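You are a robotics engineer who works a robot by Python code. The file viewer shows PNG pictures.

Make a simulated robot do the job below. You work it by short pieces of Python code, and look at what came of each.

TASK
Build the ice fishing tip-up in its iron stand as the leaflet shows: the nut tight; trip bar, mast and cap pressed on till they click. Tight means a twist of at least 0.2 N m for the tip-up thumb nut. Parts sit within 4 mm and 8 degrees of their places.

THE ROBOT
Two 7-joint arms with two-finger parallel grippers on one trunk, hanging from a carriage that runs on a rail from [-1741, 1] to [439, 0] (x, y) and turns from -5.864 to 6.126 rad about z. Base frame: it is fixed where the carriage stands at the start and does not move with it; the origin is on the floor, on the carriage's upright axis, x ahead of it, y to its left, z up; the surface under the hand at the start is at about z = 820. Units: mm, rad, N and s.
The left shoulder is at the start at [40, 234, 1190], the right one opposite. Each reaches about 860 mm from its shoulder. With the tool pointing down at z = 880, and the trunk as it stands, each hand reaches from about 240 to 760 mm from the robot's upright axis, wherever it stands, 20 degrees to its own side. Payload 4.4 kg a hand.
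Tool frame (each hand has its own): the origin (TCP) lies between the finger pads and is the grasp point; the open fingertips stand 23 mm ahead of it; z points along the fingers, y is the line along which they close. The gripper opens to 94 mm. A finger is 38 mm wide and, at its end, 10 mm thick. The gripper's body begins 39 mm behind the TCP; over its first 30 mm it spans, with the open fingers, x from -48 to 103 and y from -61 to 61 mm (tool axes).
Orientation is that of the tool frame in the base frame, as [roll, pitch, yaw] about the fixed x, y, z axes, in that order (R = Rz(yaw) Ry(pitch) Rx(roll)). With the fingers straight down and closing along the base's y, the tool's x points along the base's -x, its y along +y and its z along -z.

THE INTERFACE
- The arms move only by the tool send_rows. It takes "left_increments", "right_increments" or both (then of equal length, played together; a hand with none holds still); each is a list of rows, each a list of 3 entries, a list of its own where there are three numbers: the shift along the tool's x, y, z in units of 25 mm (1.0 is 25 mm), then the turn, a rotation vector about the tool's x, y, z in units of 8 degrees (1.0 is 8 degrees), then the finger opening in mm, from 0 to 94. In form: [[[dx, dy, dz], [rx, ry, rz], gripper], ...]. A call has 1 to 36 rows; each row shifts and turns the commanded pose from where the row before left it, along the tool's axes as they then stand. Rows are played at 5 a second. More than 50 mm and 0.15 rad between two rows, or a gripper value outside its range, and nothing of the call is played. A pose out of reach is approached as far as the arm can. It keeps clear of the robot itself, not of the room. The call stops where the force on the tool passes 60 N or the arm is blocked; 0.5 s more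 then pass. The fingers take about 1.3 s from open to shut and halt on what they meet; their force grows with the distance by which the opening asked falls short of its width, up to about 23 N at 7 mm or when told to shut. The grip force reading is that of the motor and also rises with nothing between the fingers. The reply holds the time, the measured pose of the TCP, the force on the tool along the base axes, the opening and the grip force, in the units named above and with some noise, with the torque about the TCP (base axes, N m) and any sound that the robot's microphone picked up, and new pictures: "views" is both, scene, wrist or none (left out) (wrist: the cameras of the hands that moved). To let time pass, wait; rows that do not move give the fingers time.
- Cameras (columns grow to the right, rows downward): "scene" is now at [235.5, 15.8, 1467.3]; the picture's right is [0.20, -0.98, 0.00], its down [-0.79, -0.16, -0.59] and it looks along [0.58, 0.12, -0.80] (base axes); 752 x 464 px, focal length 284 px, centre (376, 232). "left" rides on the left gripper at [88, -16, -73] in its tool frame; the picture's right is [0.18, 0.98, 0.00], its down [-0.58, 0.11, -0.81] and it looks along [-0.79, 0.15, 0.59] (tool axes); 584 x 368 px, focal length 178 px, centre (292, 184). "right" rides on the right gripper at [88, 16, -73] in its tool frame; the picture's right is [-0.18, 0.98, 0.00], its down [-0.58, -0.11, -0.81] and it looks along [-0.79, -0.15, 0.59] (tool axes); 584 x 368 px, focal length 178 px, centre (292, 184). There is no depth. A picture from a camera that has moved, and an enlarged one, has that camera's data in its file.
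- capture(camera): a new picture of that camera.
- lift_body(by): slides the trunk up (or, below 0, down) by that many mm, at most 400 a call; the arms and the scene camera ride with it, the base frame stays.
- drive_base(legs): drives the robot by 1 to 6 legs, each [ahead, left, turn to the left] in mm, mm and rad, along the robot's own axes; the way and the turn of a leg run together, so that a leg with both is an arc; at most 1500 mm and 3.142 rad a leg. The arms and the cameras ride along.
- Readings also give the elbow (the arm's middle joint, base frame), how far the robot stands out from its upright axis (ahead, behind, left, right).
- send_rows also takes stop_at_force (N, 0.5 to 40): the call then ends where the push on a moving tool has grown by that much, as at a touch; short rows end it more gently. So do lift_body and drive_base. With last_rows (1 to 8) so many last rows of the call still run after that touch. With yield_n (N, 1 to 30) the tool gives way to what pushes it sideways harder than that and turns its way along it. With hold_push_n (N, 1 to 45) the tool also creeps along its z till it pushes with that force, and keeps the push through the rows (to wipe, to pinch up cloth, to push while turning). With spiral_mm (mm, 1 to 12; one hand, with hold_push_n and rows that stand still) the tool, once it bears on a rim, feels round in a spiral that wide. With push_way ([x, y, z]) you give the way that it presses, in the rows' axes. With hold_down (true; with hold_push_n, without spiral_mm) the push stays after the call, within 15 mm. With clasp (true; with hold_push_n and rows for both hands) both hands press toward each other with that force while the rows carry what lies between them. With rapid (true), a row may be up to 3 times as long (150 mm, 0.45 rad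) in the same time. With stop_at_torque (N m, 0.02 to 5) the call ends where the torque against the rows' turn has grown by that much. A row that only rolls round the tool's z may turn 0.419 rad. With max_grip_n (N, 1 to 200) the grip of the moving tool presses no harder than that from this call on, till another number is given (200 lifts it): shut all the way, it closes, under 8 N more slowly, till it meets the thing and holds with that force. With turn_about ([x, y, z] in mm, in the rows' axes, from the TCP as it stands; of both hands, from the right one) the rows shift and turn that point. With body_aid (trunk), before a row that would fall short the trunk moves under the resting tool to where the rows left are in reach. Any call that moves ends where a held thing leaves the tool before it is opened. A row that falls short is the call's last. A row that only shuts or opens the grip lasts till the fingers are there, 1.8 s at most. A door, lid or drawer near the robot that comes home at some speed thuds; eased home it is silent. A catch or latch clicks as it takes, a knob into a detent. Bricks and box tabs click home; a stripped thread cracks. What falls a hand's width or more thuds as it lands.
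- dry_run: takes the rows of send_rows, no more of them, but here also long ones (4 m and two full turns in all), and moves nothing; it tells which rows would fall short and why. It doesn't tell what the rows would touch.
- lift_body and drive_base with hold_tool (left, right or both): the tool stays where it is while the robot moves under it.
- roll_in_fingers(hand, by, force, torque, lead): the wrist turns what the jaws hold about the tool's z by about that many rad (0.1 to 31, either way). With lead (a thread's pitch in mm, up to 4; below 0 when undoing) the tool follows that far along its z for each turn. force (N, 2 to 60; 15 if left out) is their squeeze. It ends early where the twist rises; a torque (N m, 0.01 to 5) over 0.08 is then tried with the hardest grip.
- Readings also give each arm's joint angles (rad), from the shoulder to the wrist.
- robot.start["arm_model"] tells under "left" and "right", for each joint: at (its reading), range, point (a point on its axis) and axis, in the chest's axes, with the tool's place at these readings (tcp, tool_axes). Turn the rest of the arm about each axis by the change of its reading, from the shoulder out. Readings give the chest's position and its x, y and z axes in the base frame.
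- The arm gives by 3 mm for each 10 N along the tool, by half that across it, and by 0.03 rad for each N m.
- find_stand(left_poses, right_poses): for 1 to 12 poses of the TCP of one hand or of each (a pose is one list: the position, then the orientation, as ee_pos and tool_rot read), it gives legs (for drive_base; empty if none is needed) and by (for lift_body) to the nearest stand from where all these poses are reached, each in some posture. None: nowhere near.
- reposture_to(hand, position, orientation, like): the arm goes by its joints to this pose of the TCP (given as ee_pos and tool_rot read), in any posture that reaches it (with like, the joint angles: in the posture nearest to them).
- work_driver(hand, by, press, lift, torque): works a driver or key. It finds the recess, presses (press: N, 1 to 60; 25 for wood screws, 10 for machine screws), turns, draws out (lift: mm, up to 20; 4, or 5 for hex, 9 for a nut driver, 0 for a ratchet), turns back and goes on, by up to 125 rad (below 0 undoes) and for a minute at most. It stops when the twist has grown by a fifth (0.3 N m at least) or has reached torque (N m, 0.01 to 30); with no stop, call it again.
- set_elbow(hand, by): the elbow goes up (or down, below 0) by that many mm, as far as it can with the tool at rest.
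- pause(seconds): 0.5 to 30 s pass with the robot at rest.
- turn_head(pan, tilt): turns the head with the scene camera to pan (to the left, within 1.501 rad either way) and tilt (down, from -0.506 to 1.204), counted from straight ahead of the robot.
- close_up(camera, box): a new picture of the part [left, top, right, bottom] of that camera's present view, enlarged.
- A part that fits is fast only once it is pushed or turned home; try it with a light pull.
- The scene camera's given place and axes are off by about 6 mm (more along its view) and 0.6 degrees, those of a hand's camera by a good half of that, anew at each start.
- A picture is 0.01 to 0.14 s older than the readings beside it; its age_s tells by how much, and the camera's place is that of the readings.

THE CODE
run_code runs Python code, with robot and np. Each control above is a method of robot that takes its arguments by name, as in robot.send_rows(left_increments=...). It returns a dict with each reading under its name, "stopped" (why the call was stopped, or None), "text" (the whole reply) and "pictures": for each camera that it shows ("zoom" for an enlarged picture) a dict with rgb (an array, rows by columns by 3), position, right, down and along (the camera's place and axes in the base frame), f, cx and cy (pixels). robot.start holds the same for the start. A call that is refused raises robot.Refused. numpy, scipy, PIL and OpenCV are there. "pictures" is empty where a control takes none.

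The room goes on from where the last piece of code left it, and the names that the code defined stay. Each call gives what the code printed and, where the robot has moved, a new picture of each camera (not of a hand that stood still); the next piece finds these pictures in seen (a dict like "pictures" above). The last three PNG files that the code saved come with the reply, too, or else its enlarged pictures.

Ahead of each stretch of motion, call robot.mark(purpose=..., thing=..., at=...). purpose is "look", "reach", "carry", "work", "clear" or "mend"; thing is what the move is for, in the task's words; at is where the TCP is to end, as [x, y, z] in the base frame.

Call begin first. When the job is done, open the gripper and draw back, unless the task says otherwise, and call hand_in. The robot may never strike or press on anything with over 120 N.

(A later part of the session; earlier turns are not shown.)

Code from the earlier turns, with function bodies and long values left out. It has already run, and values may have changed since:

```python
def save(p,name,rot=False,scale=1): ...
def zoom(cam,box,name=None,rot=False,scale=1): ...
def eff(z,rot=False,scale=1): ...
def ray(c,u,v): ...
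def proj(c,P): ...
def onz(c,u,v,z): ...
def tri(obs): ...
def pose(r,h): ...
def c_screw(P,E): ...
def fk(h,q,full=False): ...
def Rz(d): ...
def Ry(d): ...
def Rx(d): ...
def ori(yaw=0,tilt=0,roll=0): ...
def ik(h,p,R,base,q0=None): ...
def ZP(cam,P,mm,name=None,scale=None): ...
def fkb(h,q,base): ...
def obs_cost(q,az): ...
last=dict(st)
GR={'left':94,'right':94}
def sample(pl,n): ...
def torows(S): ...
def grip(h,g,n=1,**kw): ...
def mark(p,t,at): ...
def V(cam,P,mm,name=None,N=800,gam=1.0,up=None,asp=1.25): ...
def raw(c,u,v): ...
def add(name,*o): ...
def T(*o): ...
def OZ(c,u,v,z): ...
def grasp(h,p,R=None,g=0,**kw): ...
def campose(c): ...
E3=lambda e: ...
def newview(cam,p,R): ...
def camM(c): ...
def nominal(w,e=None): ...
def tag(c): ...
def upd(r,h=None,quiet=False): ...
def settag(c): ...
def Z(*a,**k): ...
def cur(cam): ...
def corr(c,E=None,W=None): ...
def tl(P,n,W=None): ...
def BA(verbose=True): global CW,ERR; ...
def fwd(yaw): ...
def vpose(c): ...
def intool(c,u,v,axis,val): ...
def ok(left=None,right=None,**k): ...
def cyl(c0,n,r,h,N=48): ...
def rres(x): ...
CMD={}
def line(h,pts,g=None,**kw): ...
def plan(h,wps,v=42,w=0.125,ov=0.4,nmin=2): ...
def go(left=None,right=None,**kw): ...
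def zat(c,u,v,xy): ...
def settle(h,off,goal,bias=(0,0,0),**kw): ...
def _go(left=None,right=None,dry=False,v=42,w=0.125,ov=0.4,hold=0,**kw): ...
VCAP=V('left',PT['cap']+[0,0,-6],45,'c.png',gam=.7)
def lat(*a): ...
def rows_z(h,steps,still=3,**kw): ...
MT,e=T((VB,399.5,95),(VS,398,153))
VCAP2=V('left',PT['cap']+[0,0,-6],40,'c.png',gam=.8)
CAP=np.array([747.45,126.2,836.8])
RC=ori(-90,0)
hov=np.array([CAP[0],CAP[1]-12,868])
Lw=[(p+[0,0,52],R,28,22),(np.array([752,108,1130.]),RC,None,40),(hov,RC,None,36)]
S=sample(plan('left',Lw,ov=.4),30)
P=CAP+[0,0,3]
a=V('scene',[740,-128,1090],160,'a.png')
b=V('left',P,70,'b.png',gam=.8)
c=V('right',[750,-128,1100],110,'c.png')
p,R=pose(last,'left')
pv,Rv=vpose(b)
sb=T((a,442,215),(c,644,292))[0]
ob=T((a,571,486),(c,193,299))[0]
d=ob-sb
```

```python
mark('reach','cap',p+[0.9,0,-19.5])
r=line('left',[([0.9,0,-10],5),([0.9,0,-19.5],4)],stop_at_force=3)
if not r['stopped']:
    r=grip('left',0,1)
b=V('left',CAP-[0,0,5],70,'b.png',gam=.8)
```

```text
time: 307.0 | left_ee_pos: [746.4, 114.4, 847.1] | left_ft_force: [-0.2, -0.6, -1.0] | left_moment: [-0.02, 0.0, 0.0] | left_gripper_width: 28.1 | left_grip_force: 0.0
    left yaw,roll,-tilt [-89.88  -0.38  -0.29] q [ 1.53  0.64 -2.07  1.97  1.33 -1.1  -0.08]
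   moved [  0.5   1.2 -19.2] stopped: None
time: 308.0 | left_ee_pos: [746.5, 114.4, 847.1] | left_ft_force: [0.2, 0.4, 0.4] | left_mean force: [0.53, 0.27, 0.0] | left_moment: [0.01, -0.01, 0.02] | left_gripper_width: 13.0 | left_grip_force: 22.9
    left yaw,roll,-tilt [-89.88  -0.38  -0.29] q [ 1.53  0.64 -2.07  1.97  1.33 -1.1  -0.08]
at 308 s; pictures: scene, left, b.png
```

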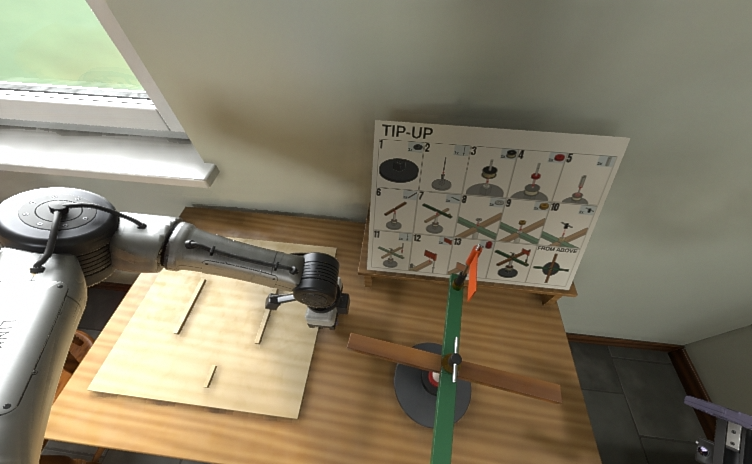

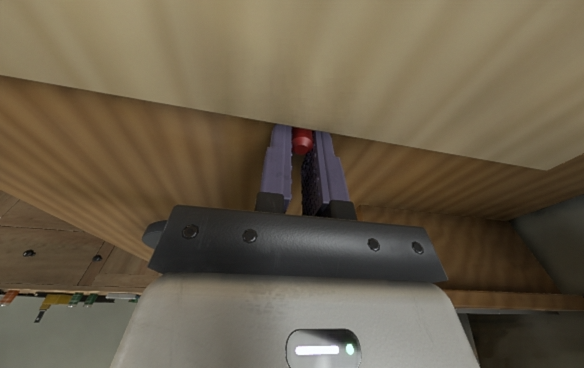

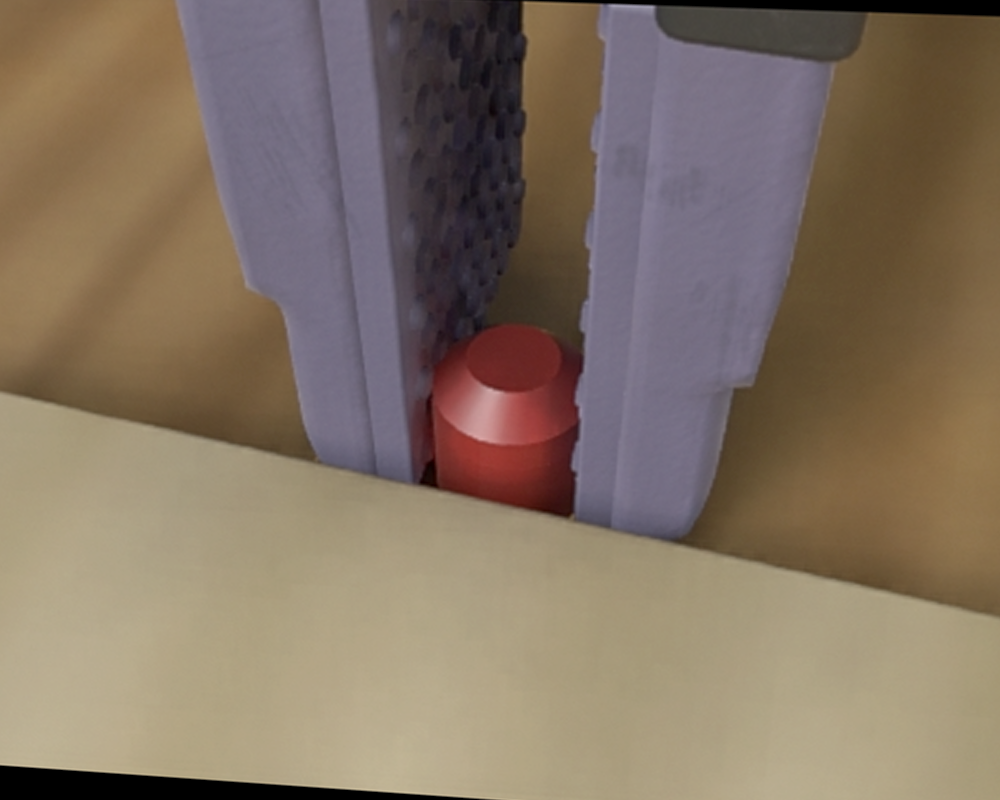

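```python
p,R=pose(last,'left')
OFFC=np.array([11.8,0,27.]);RP=Rz(30)@R
tgt=MT+[0,0,10]-RP@OFFC
Lw=[(np.array([p[0],p[1]-8,1165.]),R,None,38),(tgt+[0,6,20],RP,None,38),(tgt,RP,None,12)]
S=sample(plan('left',Lw,ov=.4),28)
for q,Rq,g in S[::2]: print(np.round(q), np.round(q+Rq@OFFC))
if ok(Lw,ov=.4):
    mark('carry','cap',tgt)
    r=go(Lw,ov=.4)
    P=MT+[0,0,8]
    a=V('scene',P,70,'a.png');b=V('left',P,70,'b.png',gam=.8);c=V('right',P,70,'c.png')
```

```text
[746. 114. 847.] [746. 126. 820.]
[746. 114. 858.] [746. 126. 831.]
[746. 113. 889.] [746. 125. 862.]
[746. 112. 932.] [746. 124. 905.]
[746. 111. 984.] [746. 123. 957.]
[ 746.  110. 1038.] [ 746.  121. 1011.]
[ 746.  108. 1088.] [ 746.  120. 1061.]
[ 748.   96. 1131.] [ 747.  108. 1104.]
[ 752.   61. 1161.] [ 751.   73. 1134.]
[ 759.   12. 1172.] [ 756.   24. 1145.]
[ 765.  -41. 1176.] [ 761.  -30. 1149.]
[ 772.  -89. 1180.] [ 767.  -79. 1152.]
[ 776. -124. 1182.] [ 770. -113. 1155.]
[ 777. -138. 1174.] [ 771. -128. 1147.]
[ 777. -141. 1163.] [ 771. -131. 1136.]
20 rows
time: 312.4 | left_ee_pos: [778.0, -142.1, 1161.8] | left_ft_force: [0.0, 0.5, 0.9] | left_moment: [0.02, 0.0, 0.01] | left_gripper_width: 12.9 | left_grip_force: 23.0
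    left yaw,roll,-tilt [-59.68  -0.03  -0.17] q [ 2.02  0.03 -1.77  1.41  2.04 -1.46  0.37]
   err [ 0.29  0.05 -0.83]
at 312 s; pictures: scene, left, a.png, b.png, c.png
```

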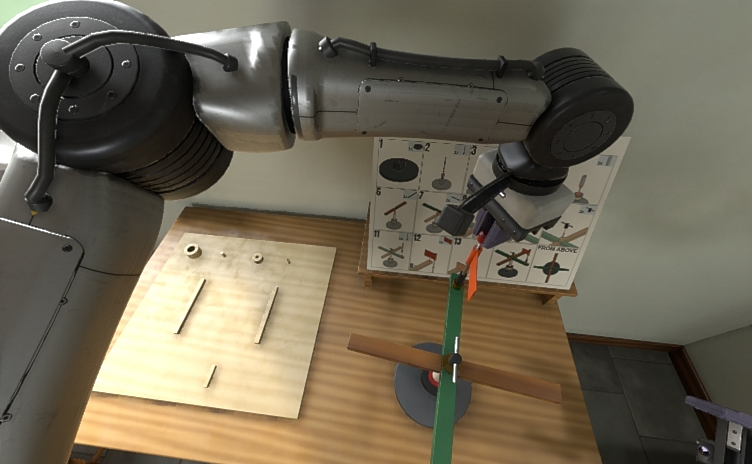

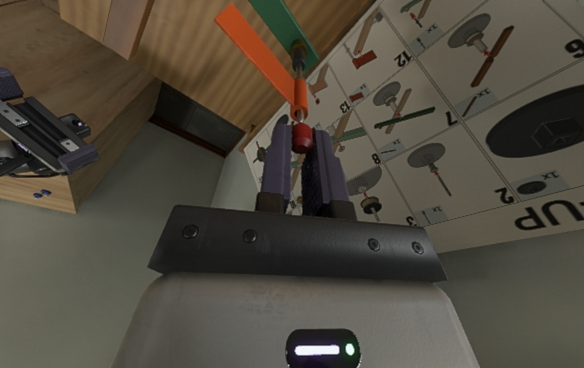

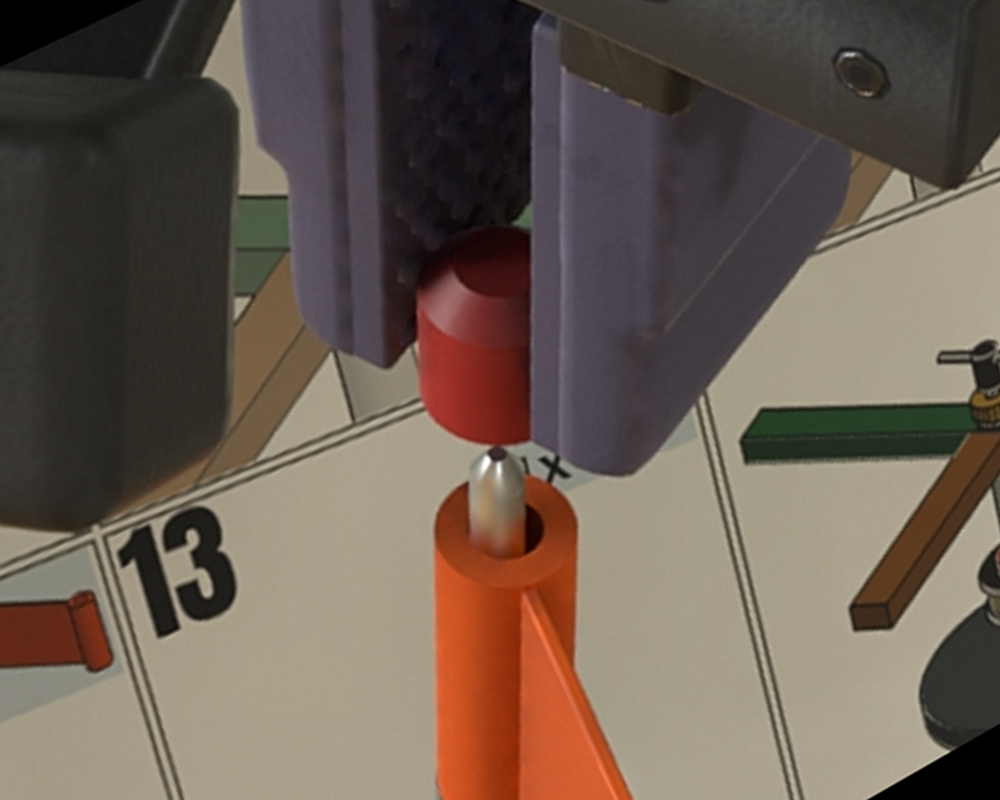

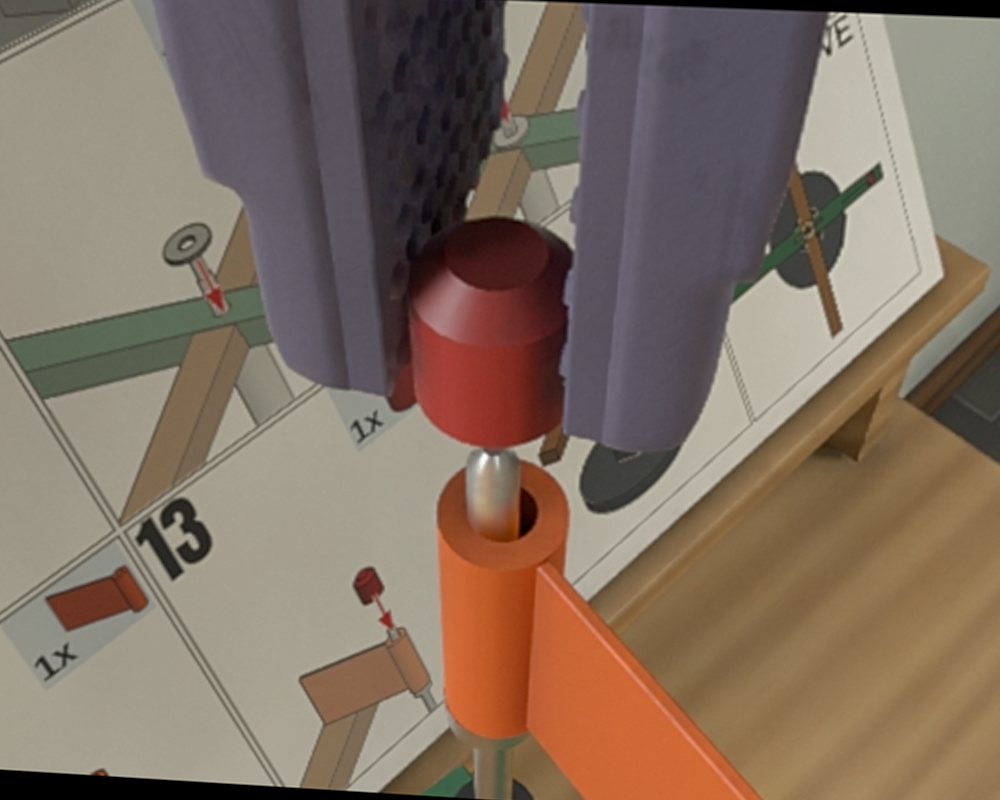

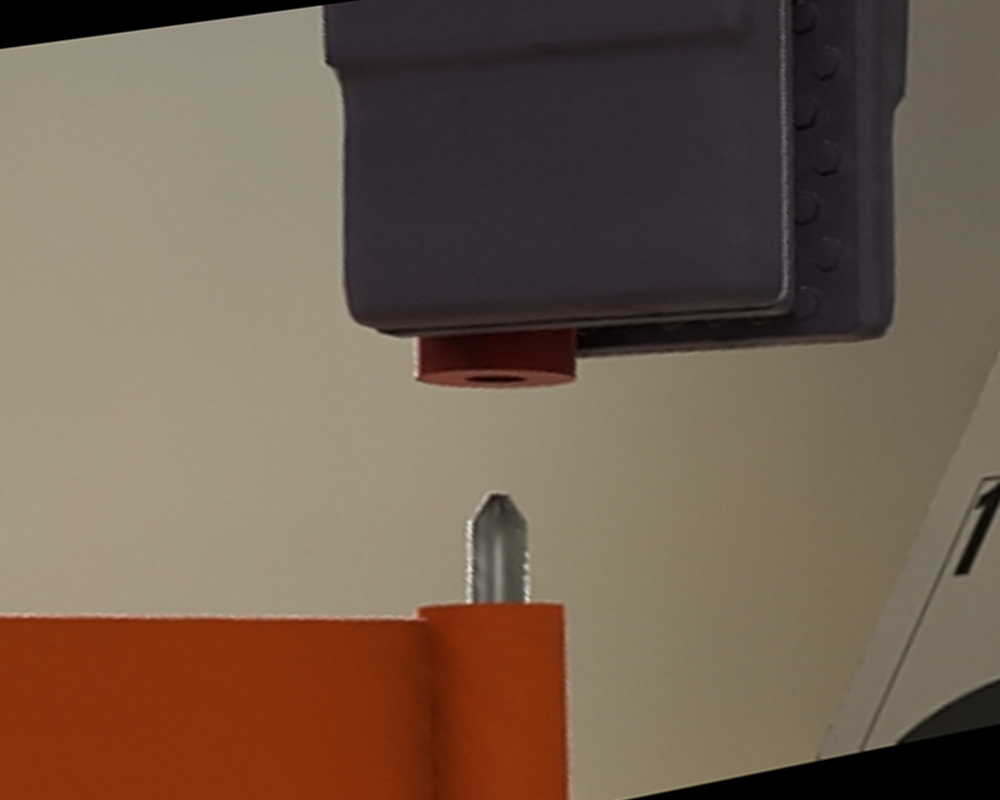

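```python
p,R=pose(last,'left')
mark('carry','cap',p+[0,0,-19])
r=line('left',[([0.15,0,-9],4.5),([0.15,0,-20],2)],stop_at_force=4)
print([l for l in r['text'].split('\n') if 'heard' in l or 'stop' in l])
P=MT+[0,0,-3]
a=V('scene',P,70,'a.png');b=V('left',P,70,'b.png',gam=.8);c=V('right',P,70,'c.png')
```

```text
time: 314.5 | left_ee_pos: [778.4, -140.8, 1142.8] | left_ft_force: [0.1, 0.0, 1.0] | left_moment: [0.01, 0.01, 0.02] | left_gripper_width: 12.9 | left_grip_force: 22.9
    left yaw,roll,-tilt [-59.68  -0.03  -0.11] q [ 2.    0.03 -1.8   1.44  2.03 -1.43  0.38]
   moved [  0.4   1.3 -19. ] stopped: None
[]
at 315 s; pictures: scene, left, a.png, b.png, c.png
```

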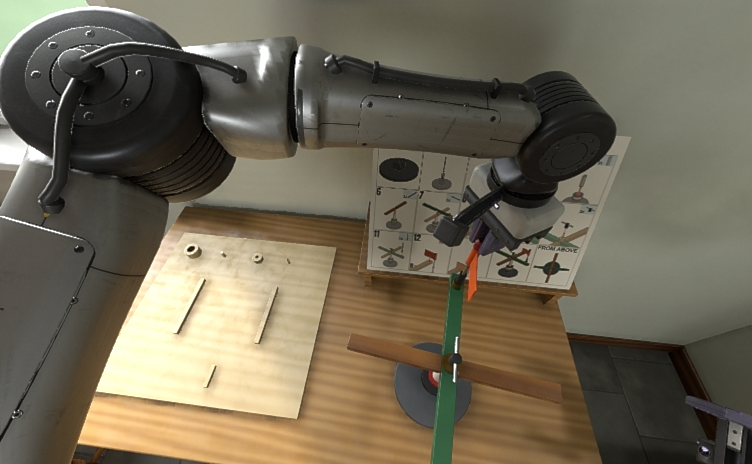

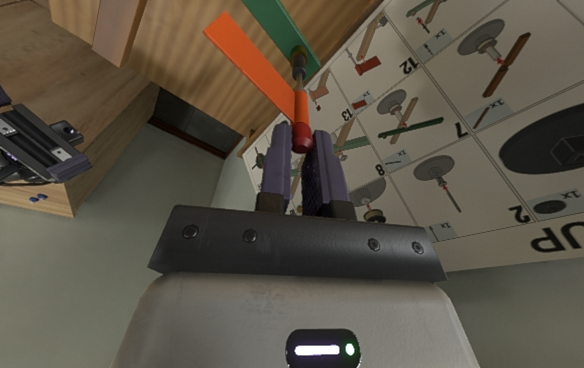

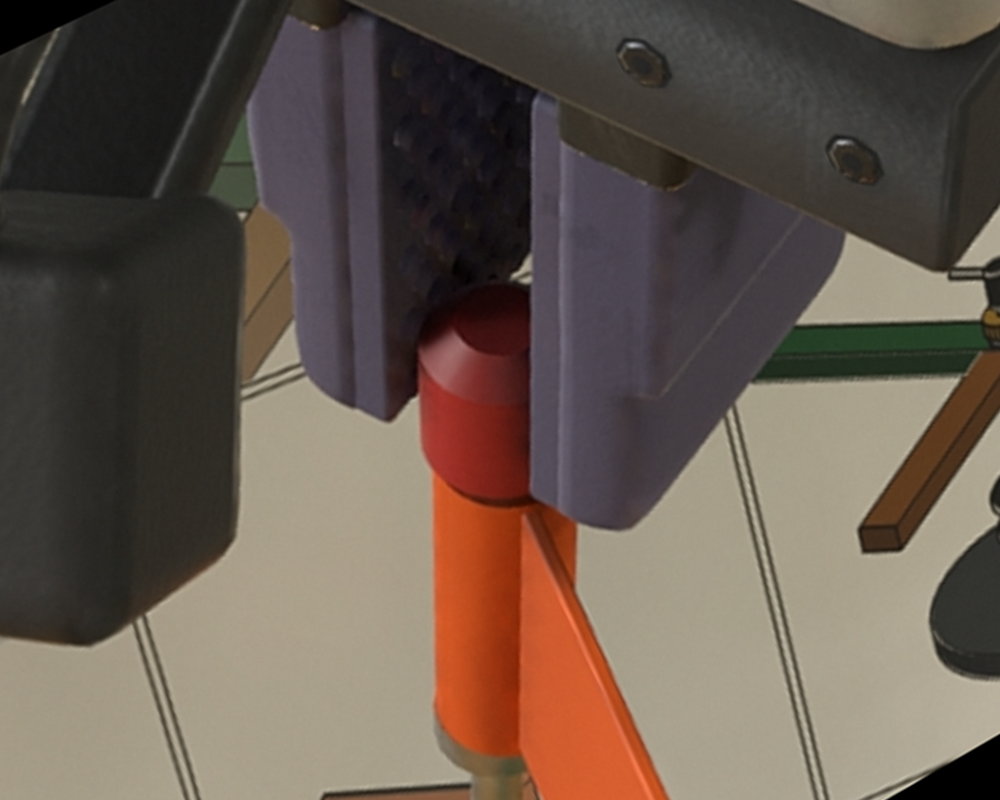

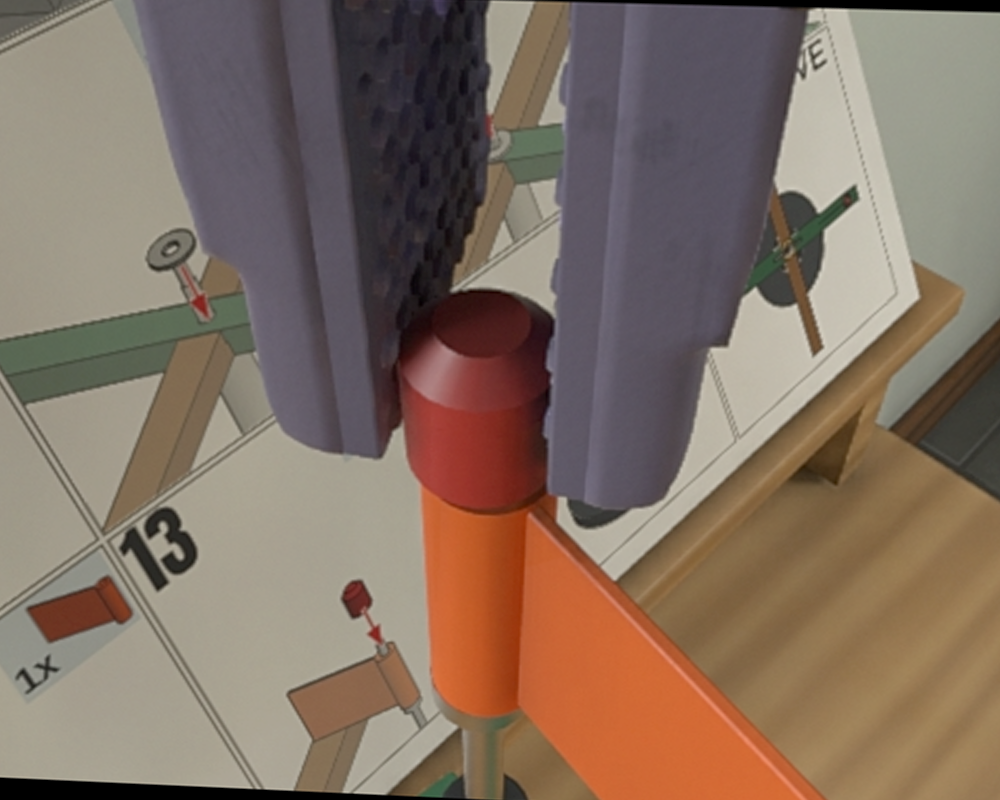

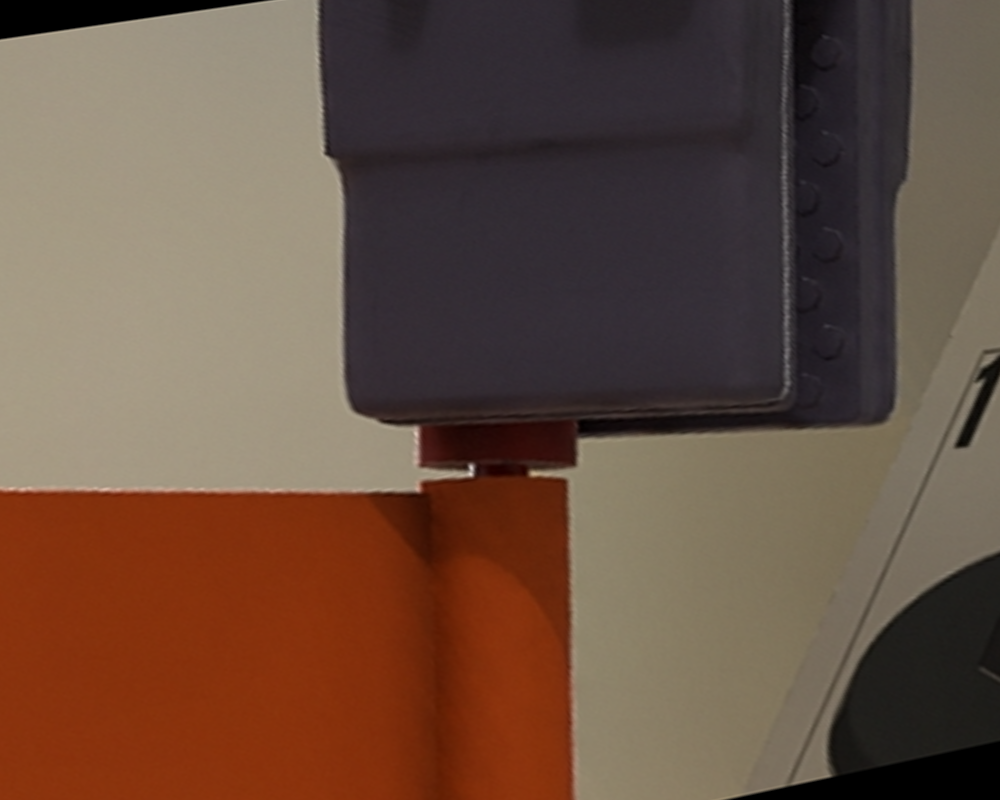

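```python
p0c,R=pose(last,'left')
mark('work','cap',p0c+[1,0,-4])
r=line('left',[([1.2,-0.2,-8],1)],stop_at_force=13)
print([l for l in r['text'].split('\n') if 'heard' in l or 'stop' in l])
P=MT+[0,0,-3]
a=V('right',[700,-120,970],360,'a.png');b=V('left',P,70,'b.png',gam=.8);c=V('right',P,70,'c.png')
```

```text
time: 316.6 | left_ee_pos: [779.5, -143.4, 1138.7] | left_ft_force: [4.1, 0.4, 9.9] | left_moment: [0.14, 0.0, 0.03] | left_gripper_width: 12.9 | left_grip_force: 23.6 | heard: snap
    left yaw,roll,-tilt [-59.62   0.21  -0.29] q [ 2.    0.02 -1.81  1.43  2.02 -1.42  0.38]
   moved [ 1.1 -2.6 -4.1] stopped: None
['heard: snap']
at 317 s; pictures: scene, left, a.png, b.png, c.png
```

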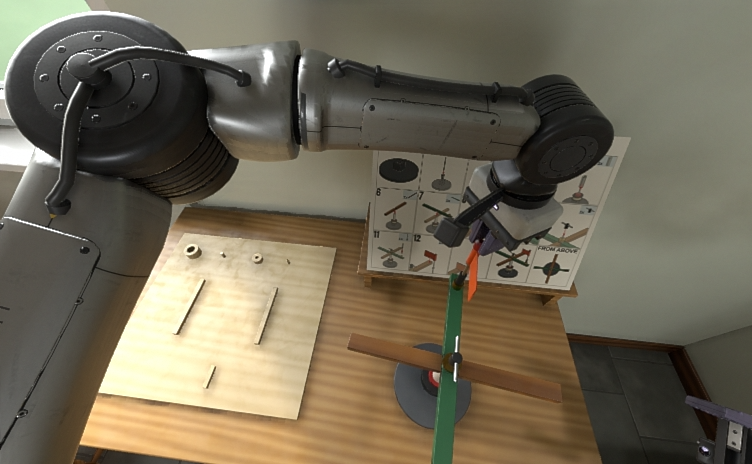

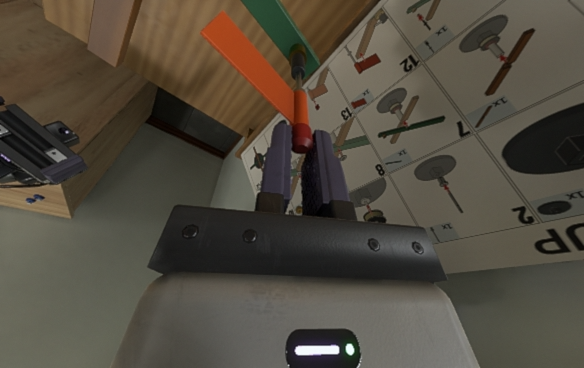

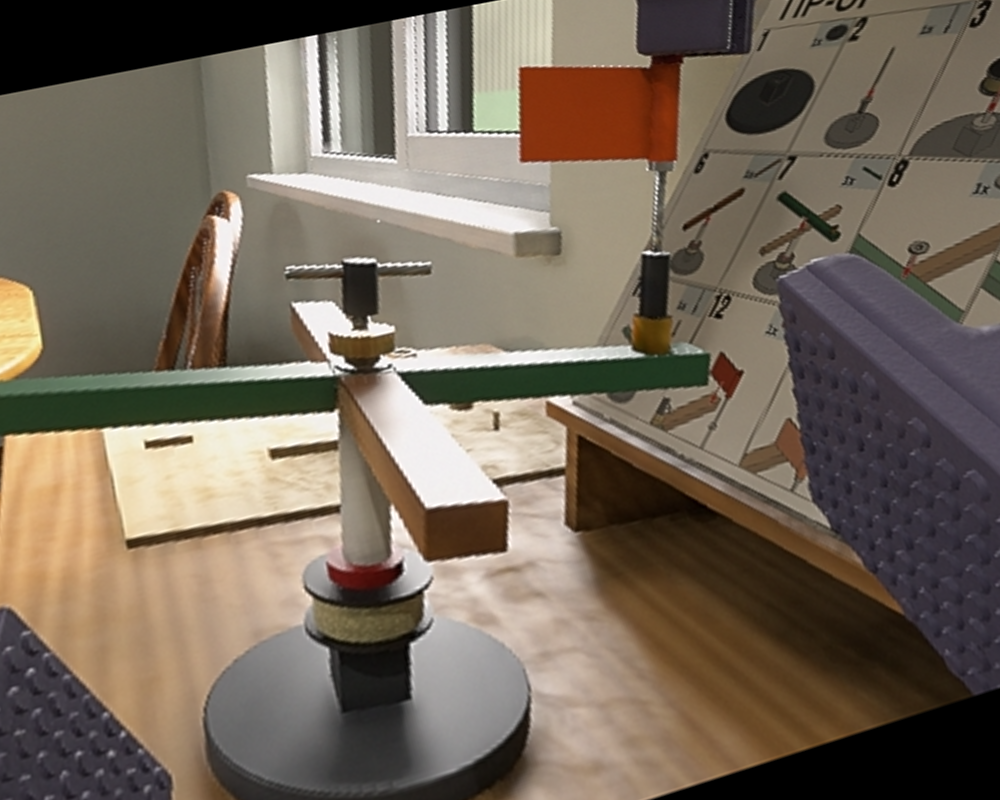

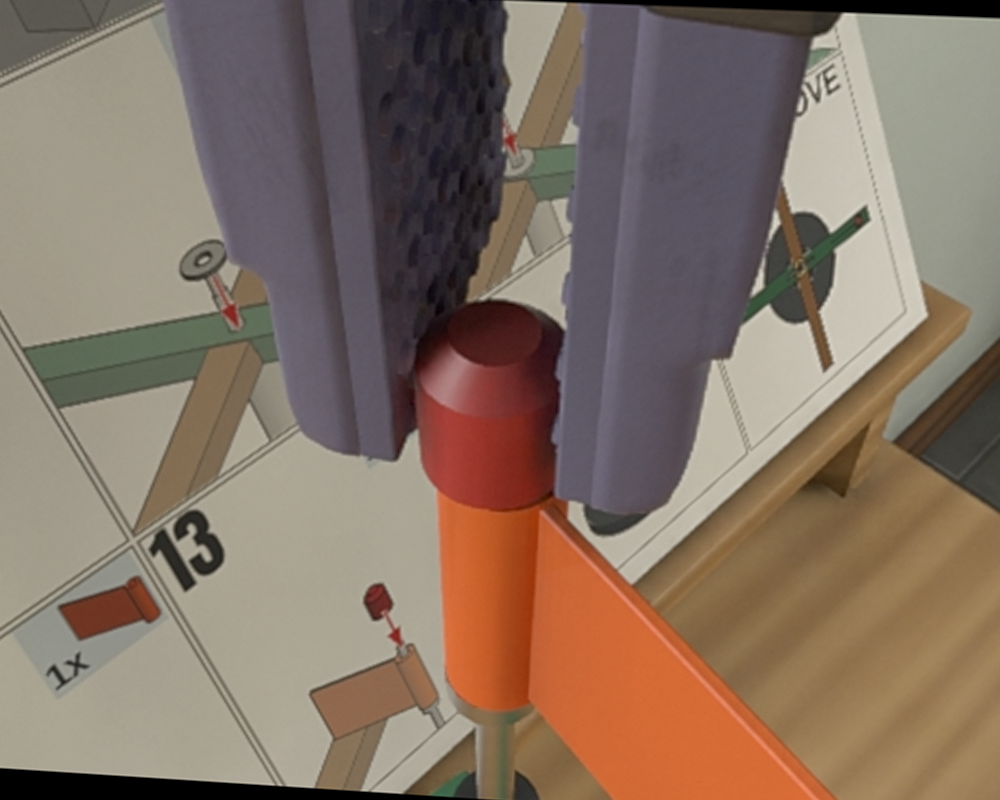

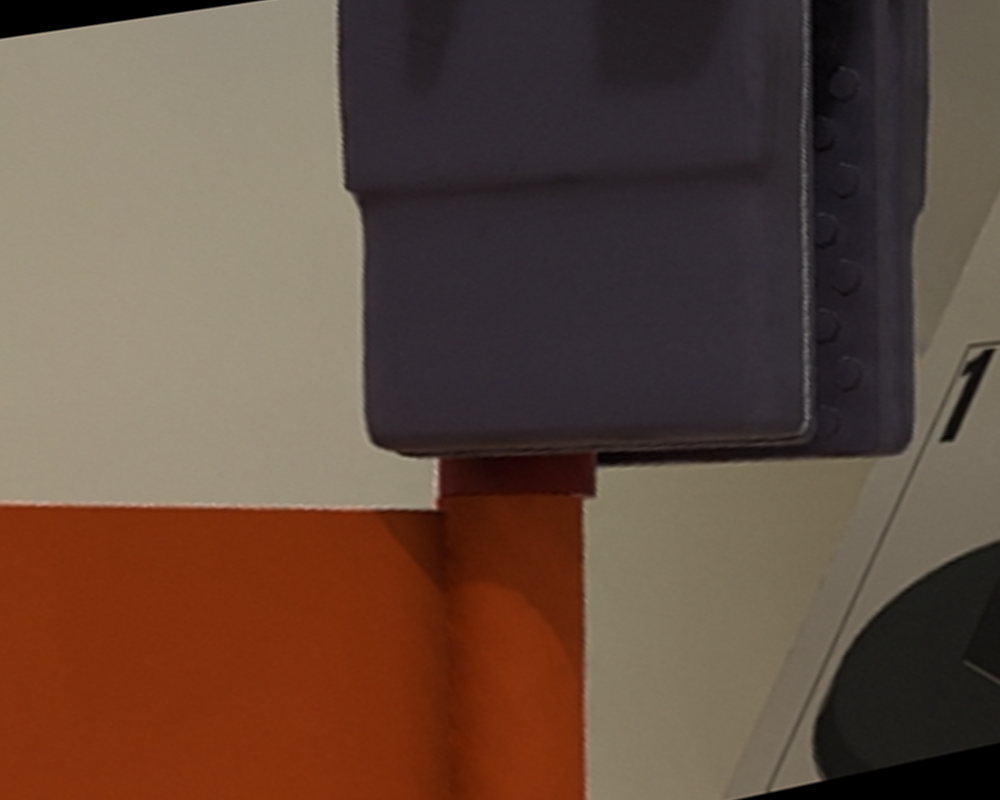

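```python
mark('work','cap',p0c+[0,0,1])
p,R=pose(last,'left')
steps=[np.array([-0.6,0.1,3.5])]*2+[np.array([-0.2,0,1.5])]*2
rows=[[list(R.T@s/25),[0,0,0],0] for s in steps]+[[[0,0,0],[0,0,0],0]]*3
r=robot.send_rows(left_increments=rows);CMD.clear();upd(r,'left')
print([l for l in r['text'].split('\n') if 'heard' in l or 'stop' in l])
a=V('right',[700,-120,970],360,'a.png');c=V('right',P,70,'c.png')
```

```text
time: 318.0 | left_ee_pos: [775.7, -141.5, 1143.0] | left_ft_force: [0.0, -0.3, -2.9] | left_mean force: [-0.83, 0.48, -2.75] | left_moment: [-0.03, -0.06, -0.01] | left_gripper_width: 12.9 | left_grip_force: 23.4
    left yaw,roll,-tilt [-59.74  -0.09  -0.17] q [ 2.    0.03 -1.8   1.44  2.03 -1.43  0.39]
[]
at 318 s; pictures: scene, left, a.png, c.png
```

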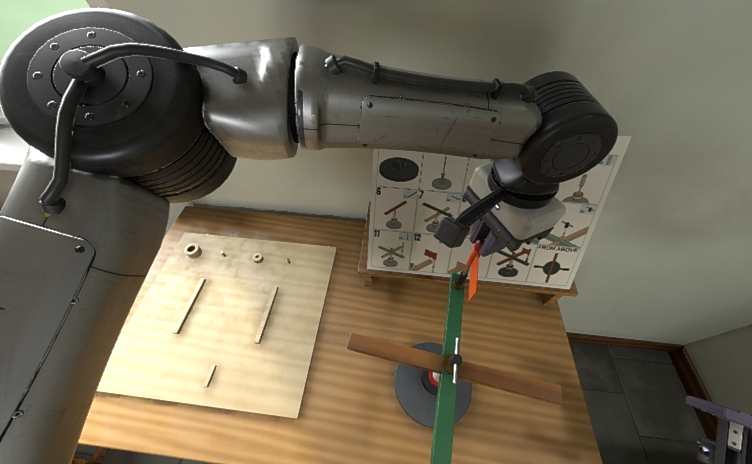

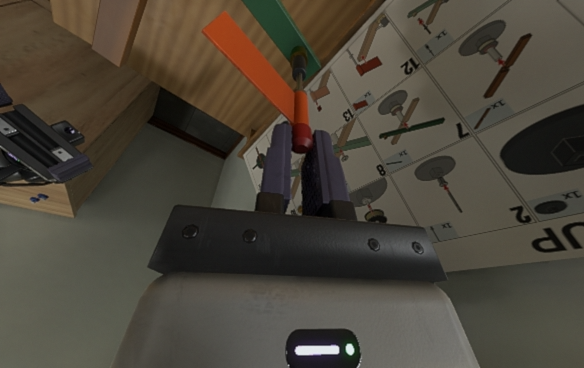

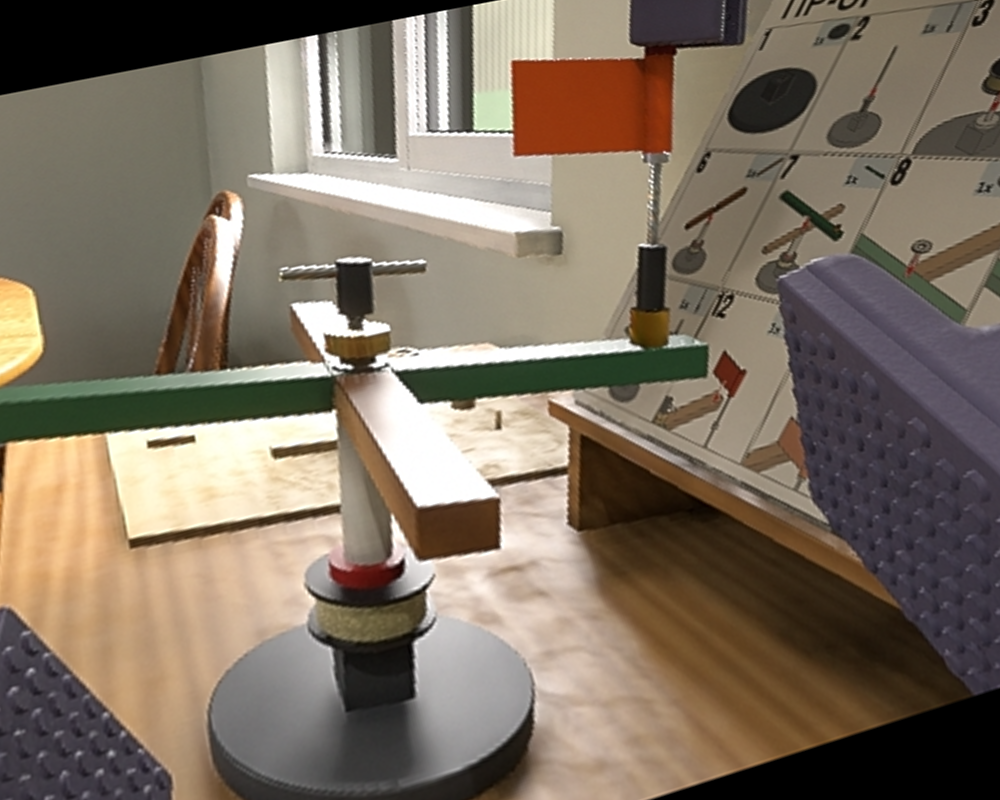

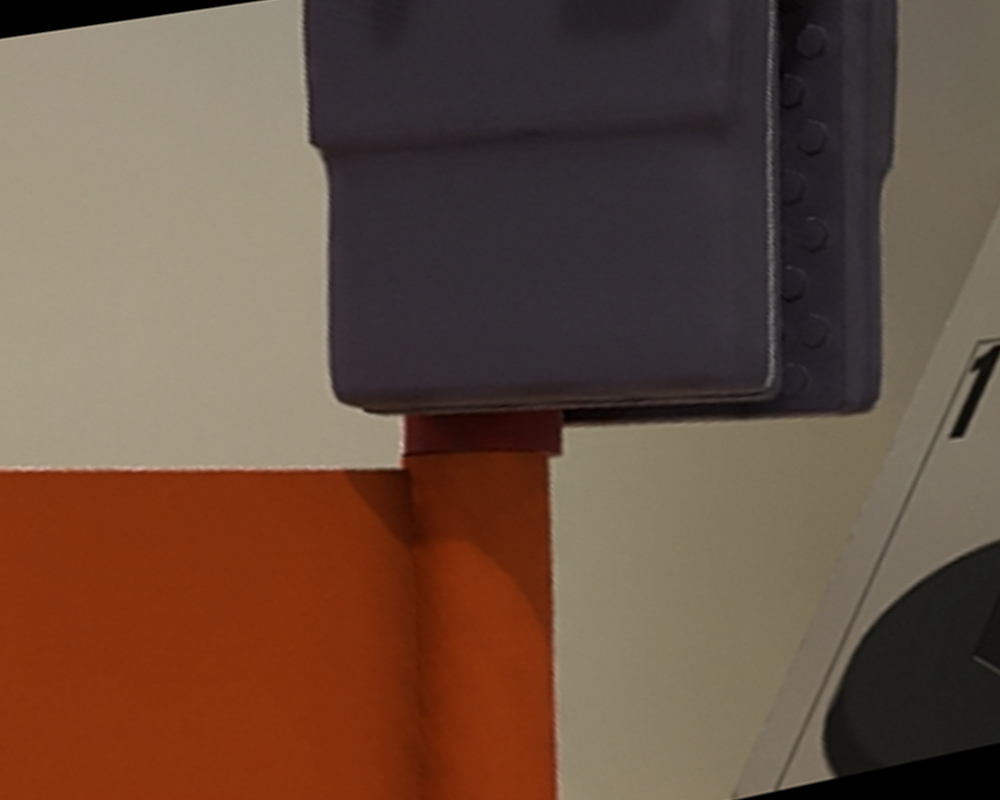

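```python
p,R=pose(last,'left')
end=np.array([640,130,1170.])
mark('clear','cap',end)
steps=[np.array([1.0,-0.15,-1.4])]*2
rows=[[list(R.T@s/25),[0,0,0],0] for s in steps]+[[[0,0,0],[0,0,0],30]]
r=robot.send_rows(left_increments=rows);CMD.clear();GR['left']=30;upd(r,'left')
p,R=pose(last,'left')
Lw=[(p+[0,0,45],R,60,20),(end,R,94,40)]
if ok(Lw,ov=.35): r=go(Lw,ov=.35)
a=V('right',[700,-120,980],380,'a.png');b=V('left',[690,-120,980],420,'b.png');c=V('scene',[660,-115,980],420,'c.png')
```

```text
time: 319.1 | left_ee_pos: [779.0, -141.9, 1141.8] | left_ft_force: [-0.1, -0.5, 1.2] | left_moment: [-0.01, 0.01, 0.01] | left_gripper_width: 29.8 | left_grip_force: 0.0
    left yaw,roll,-tilt [-59.62  -0.03  -0.4 ] q [ 2.    0.02 -1.8   1.43  2.03 -1.43  0.38]
14 rows
time: 322.3 | left_ee_pos: [639.0, 128.8, 1169.9] | left_ft_force: [0.3, -0.9, -0.2] | left_moment: [-0.03, 0.0, 0.04] | left_gripper_width: 93.9 | left_grip_force: 0.1
    left yaw,roll,-tilt [-59.68  -0.15  -0.46] q [ 2.22  0.81 -1.77  2.35  2.08 -1.46  0.53]
   err [-1.  -1.2 -0.1]
at 322 s; pictures: scene, left, a.png, b.png, c.png
```

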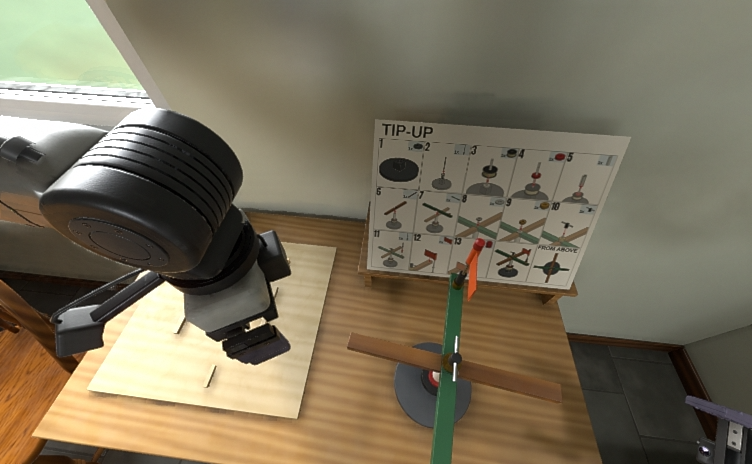

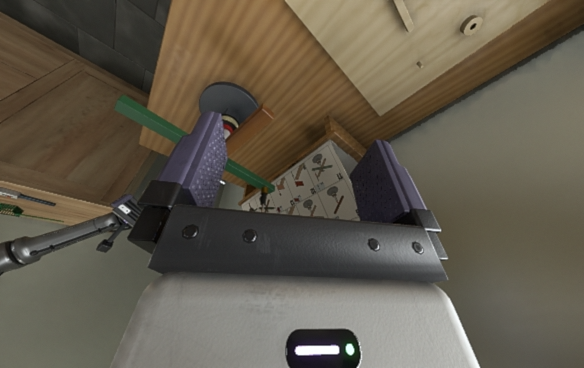

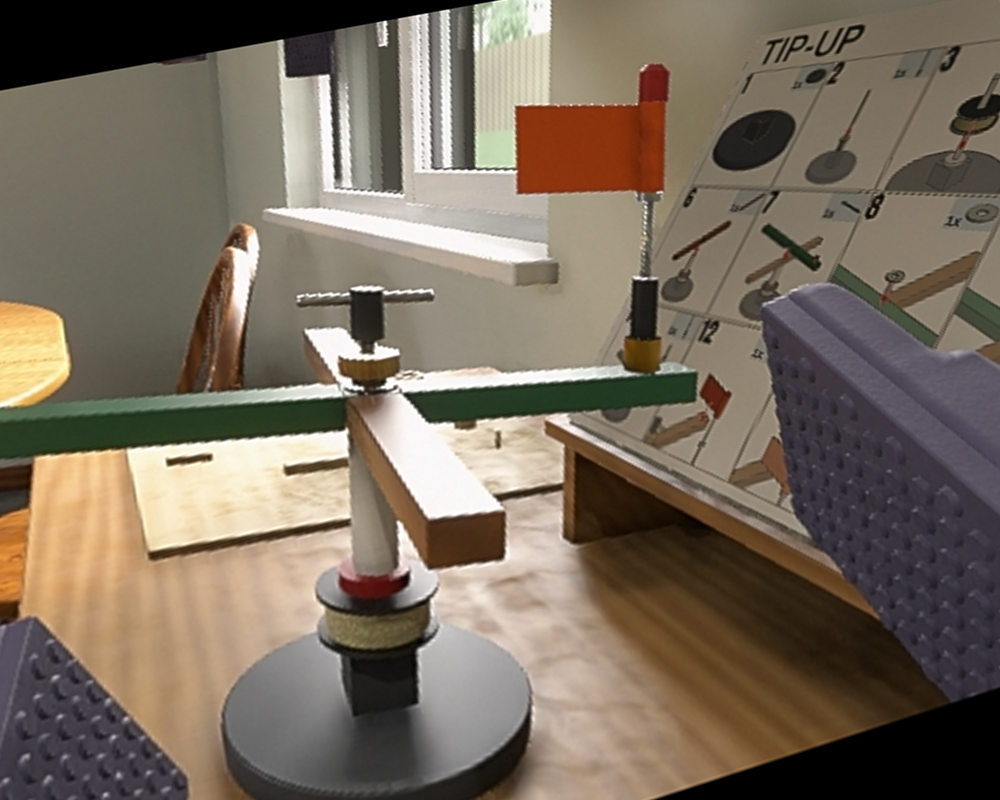

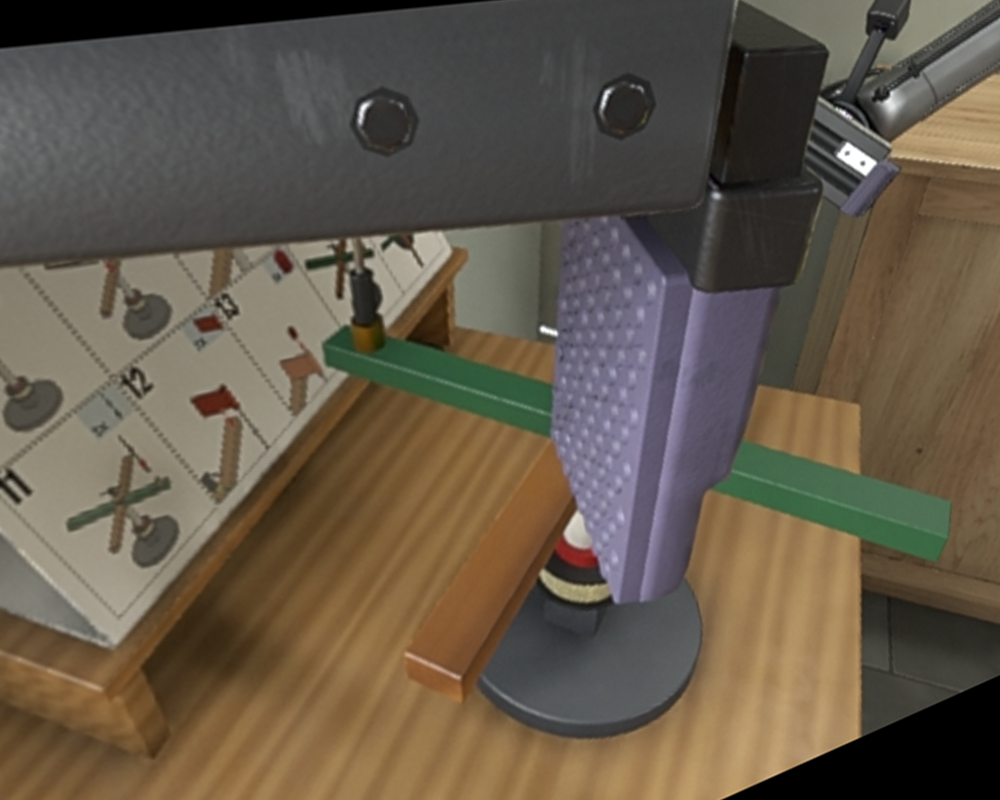

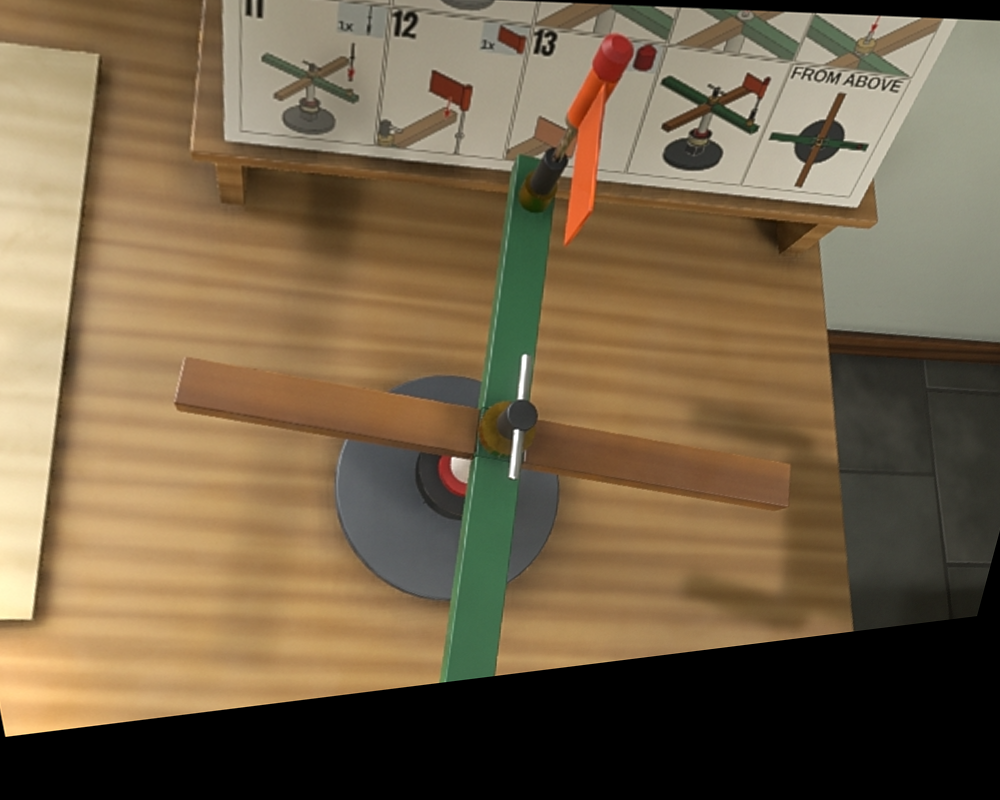

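```python
def ang(A,B): d=B-A;return round(np.degrees(np.arctan2(d[1],d[0])),1)
print('green',ang(OZ(c,470,675,990),OZ(c,533,230,990)),'brown',ang(OZ(c,788,485,990),OZ(c,181,381,990)),'trip',ang(OZ(c,513,477,1031),OZ(c,525,355,1031)),'flag',ang(OZ(c,592,210,1113),OZ(c,603,88,1114)))
print('stand',OZ(c,447,484,833), 'shaft top',OZ(c,522,415,1034))
a=V('right',[640,-112,998],75,'a.png',gam=.9);b=V('right',[640,-112,885],110,'b.png',gam=.8);c2=V('right',[765,-130,1065],170,'c.png')
```

```text
green -8.1 brown 82.9 trip -5.9 flag -6.0
stand [ 638.49 -111.25  833.  ] shaft top [ 639.43 -113.65 1034.  ]
at 322 s; pictures: a.png, b.png, c.png
```

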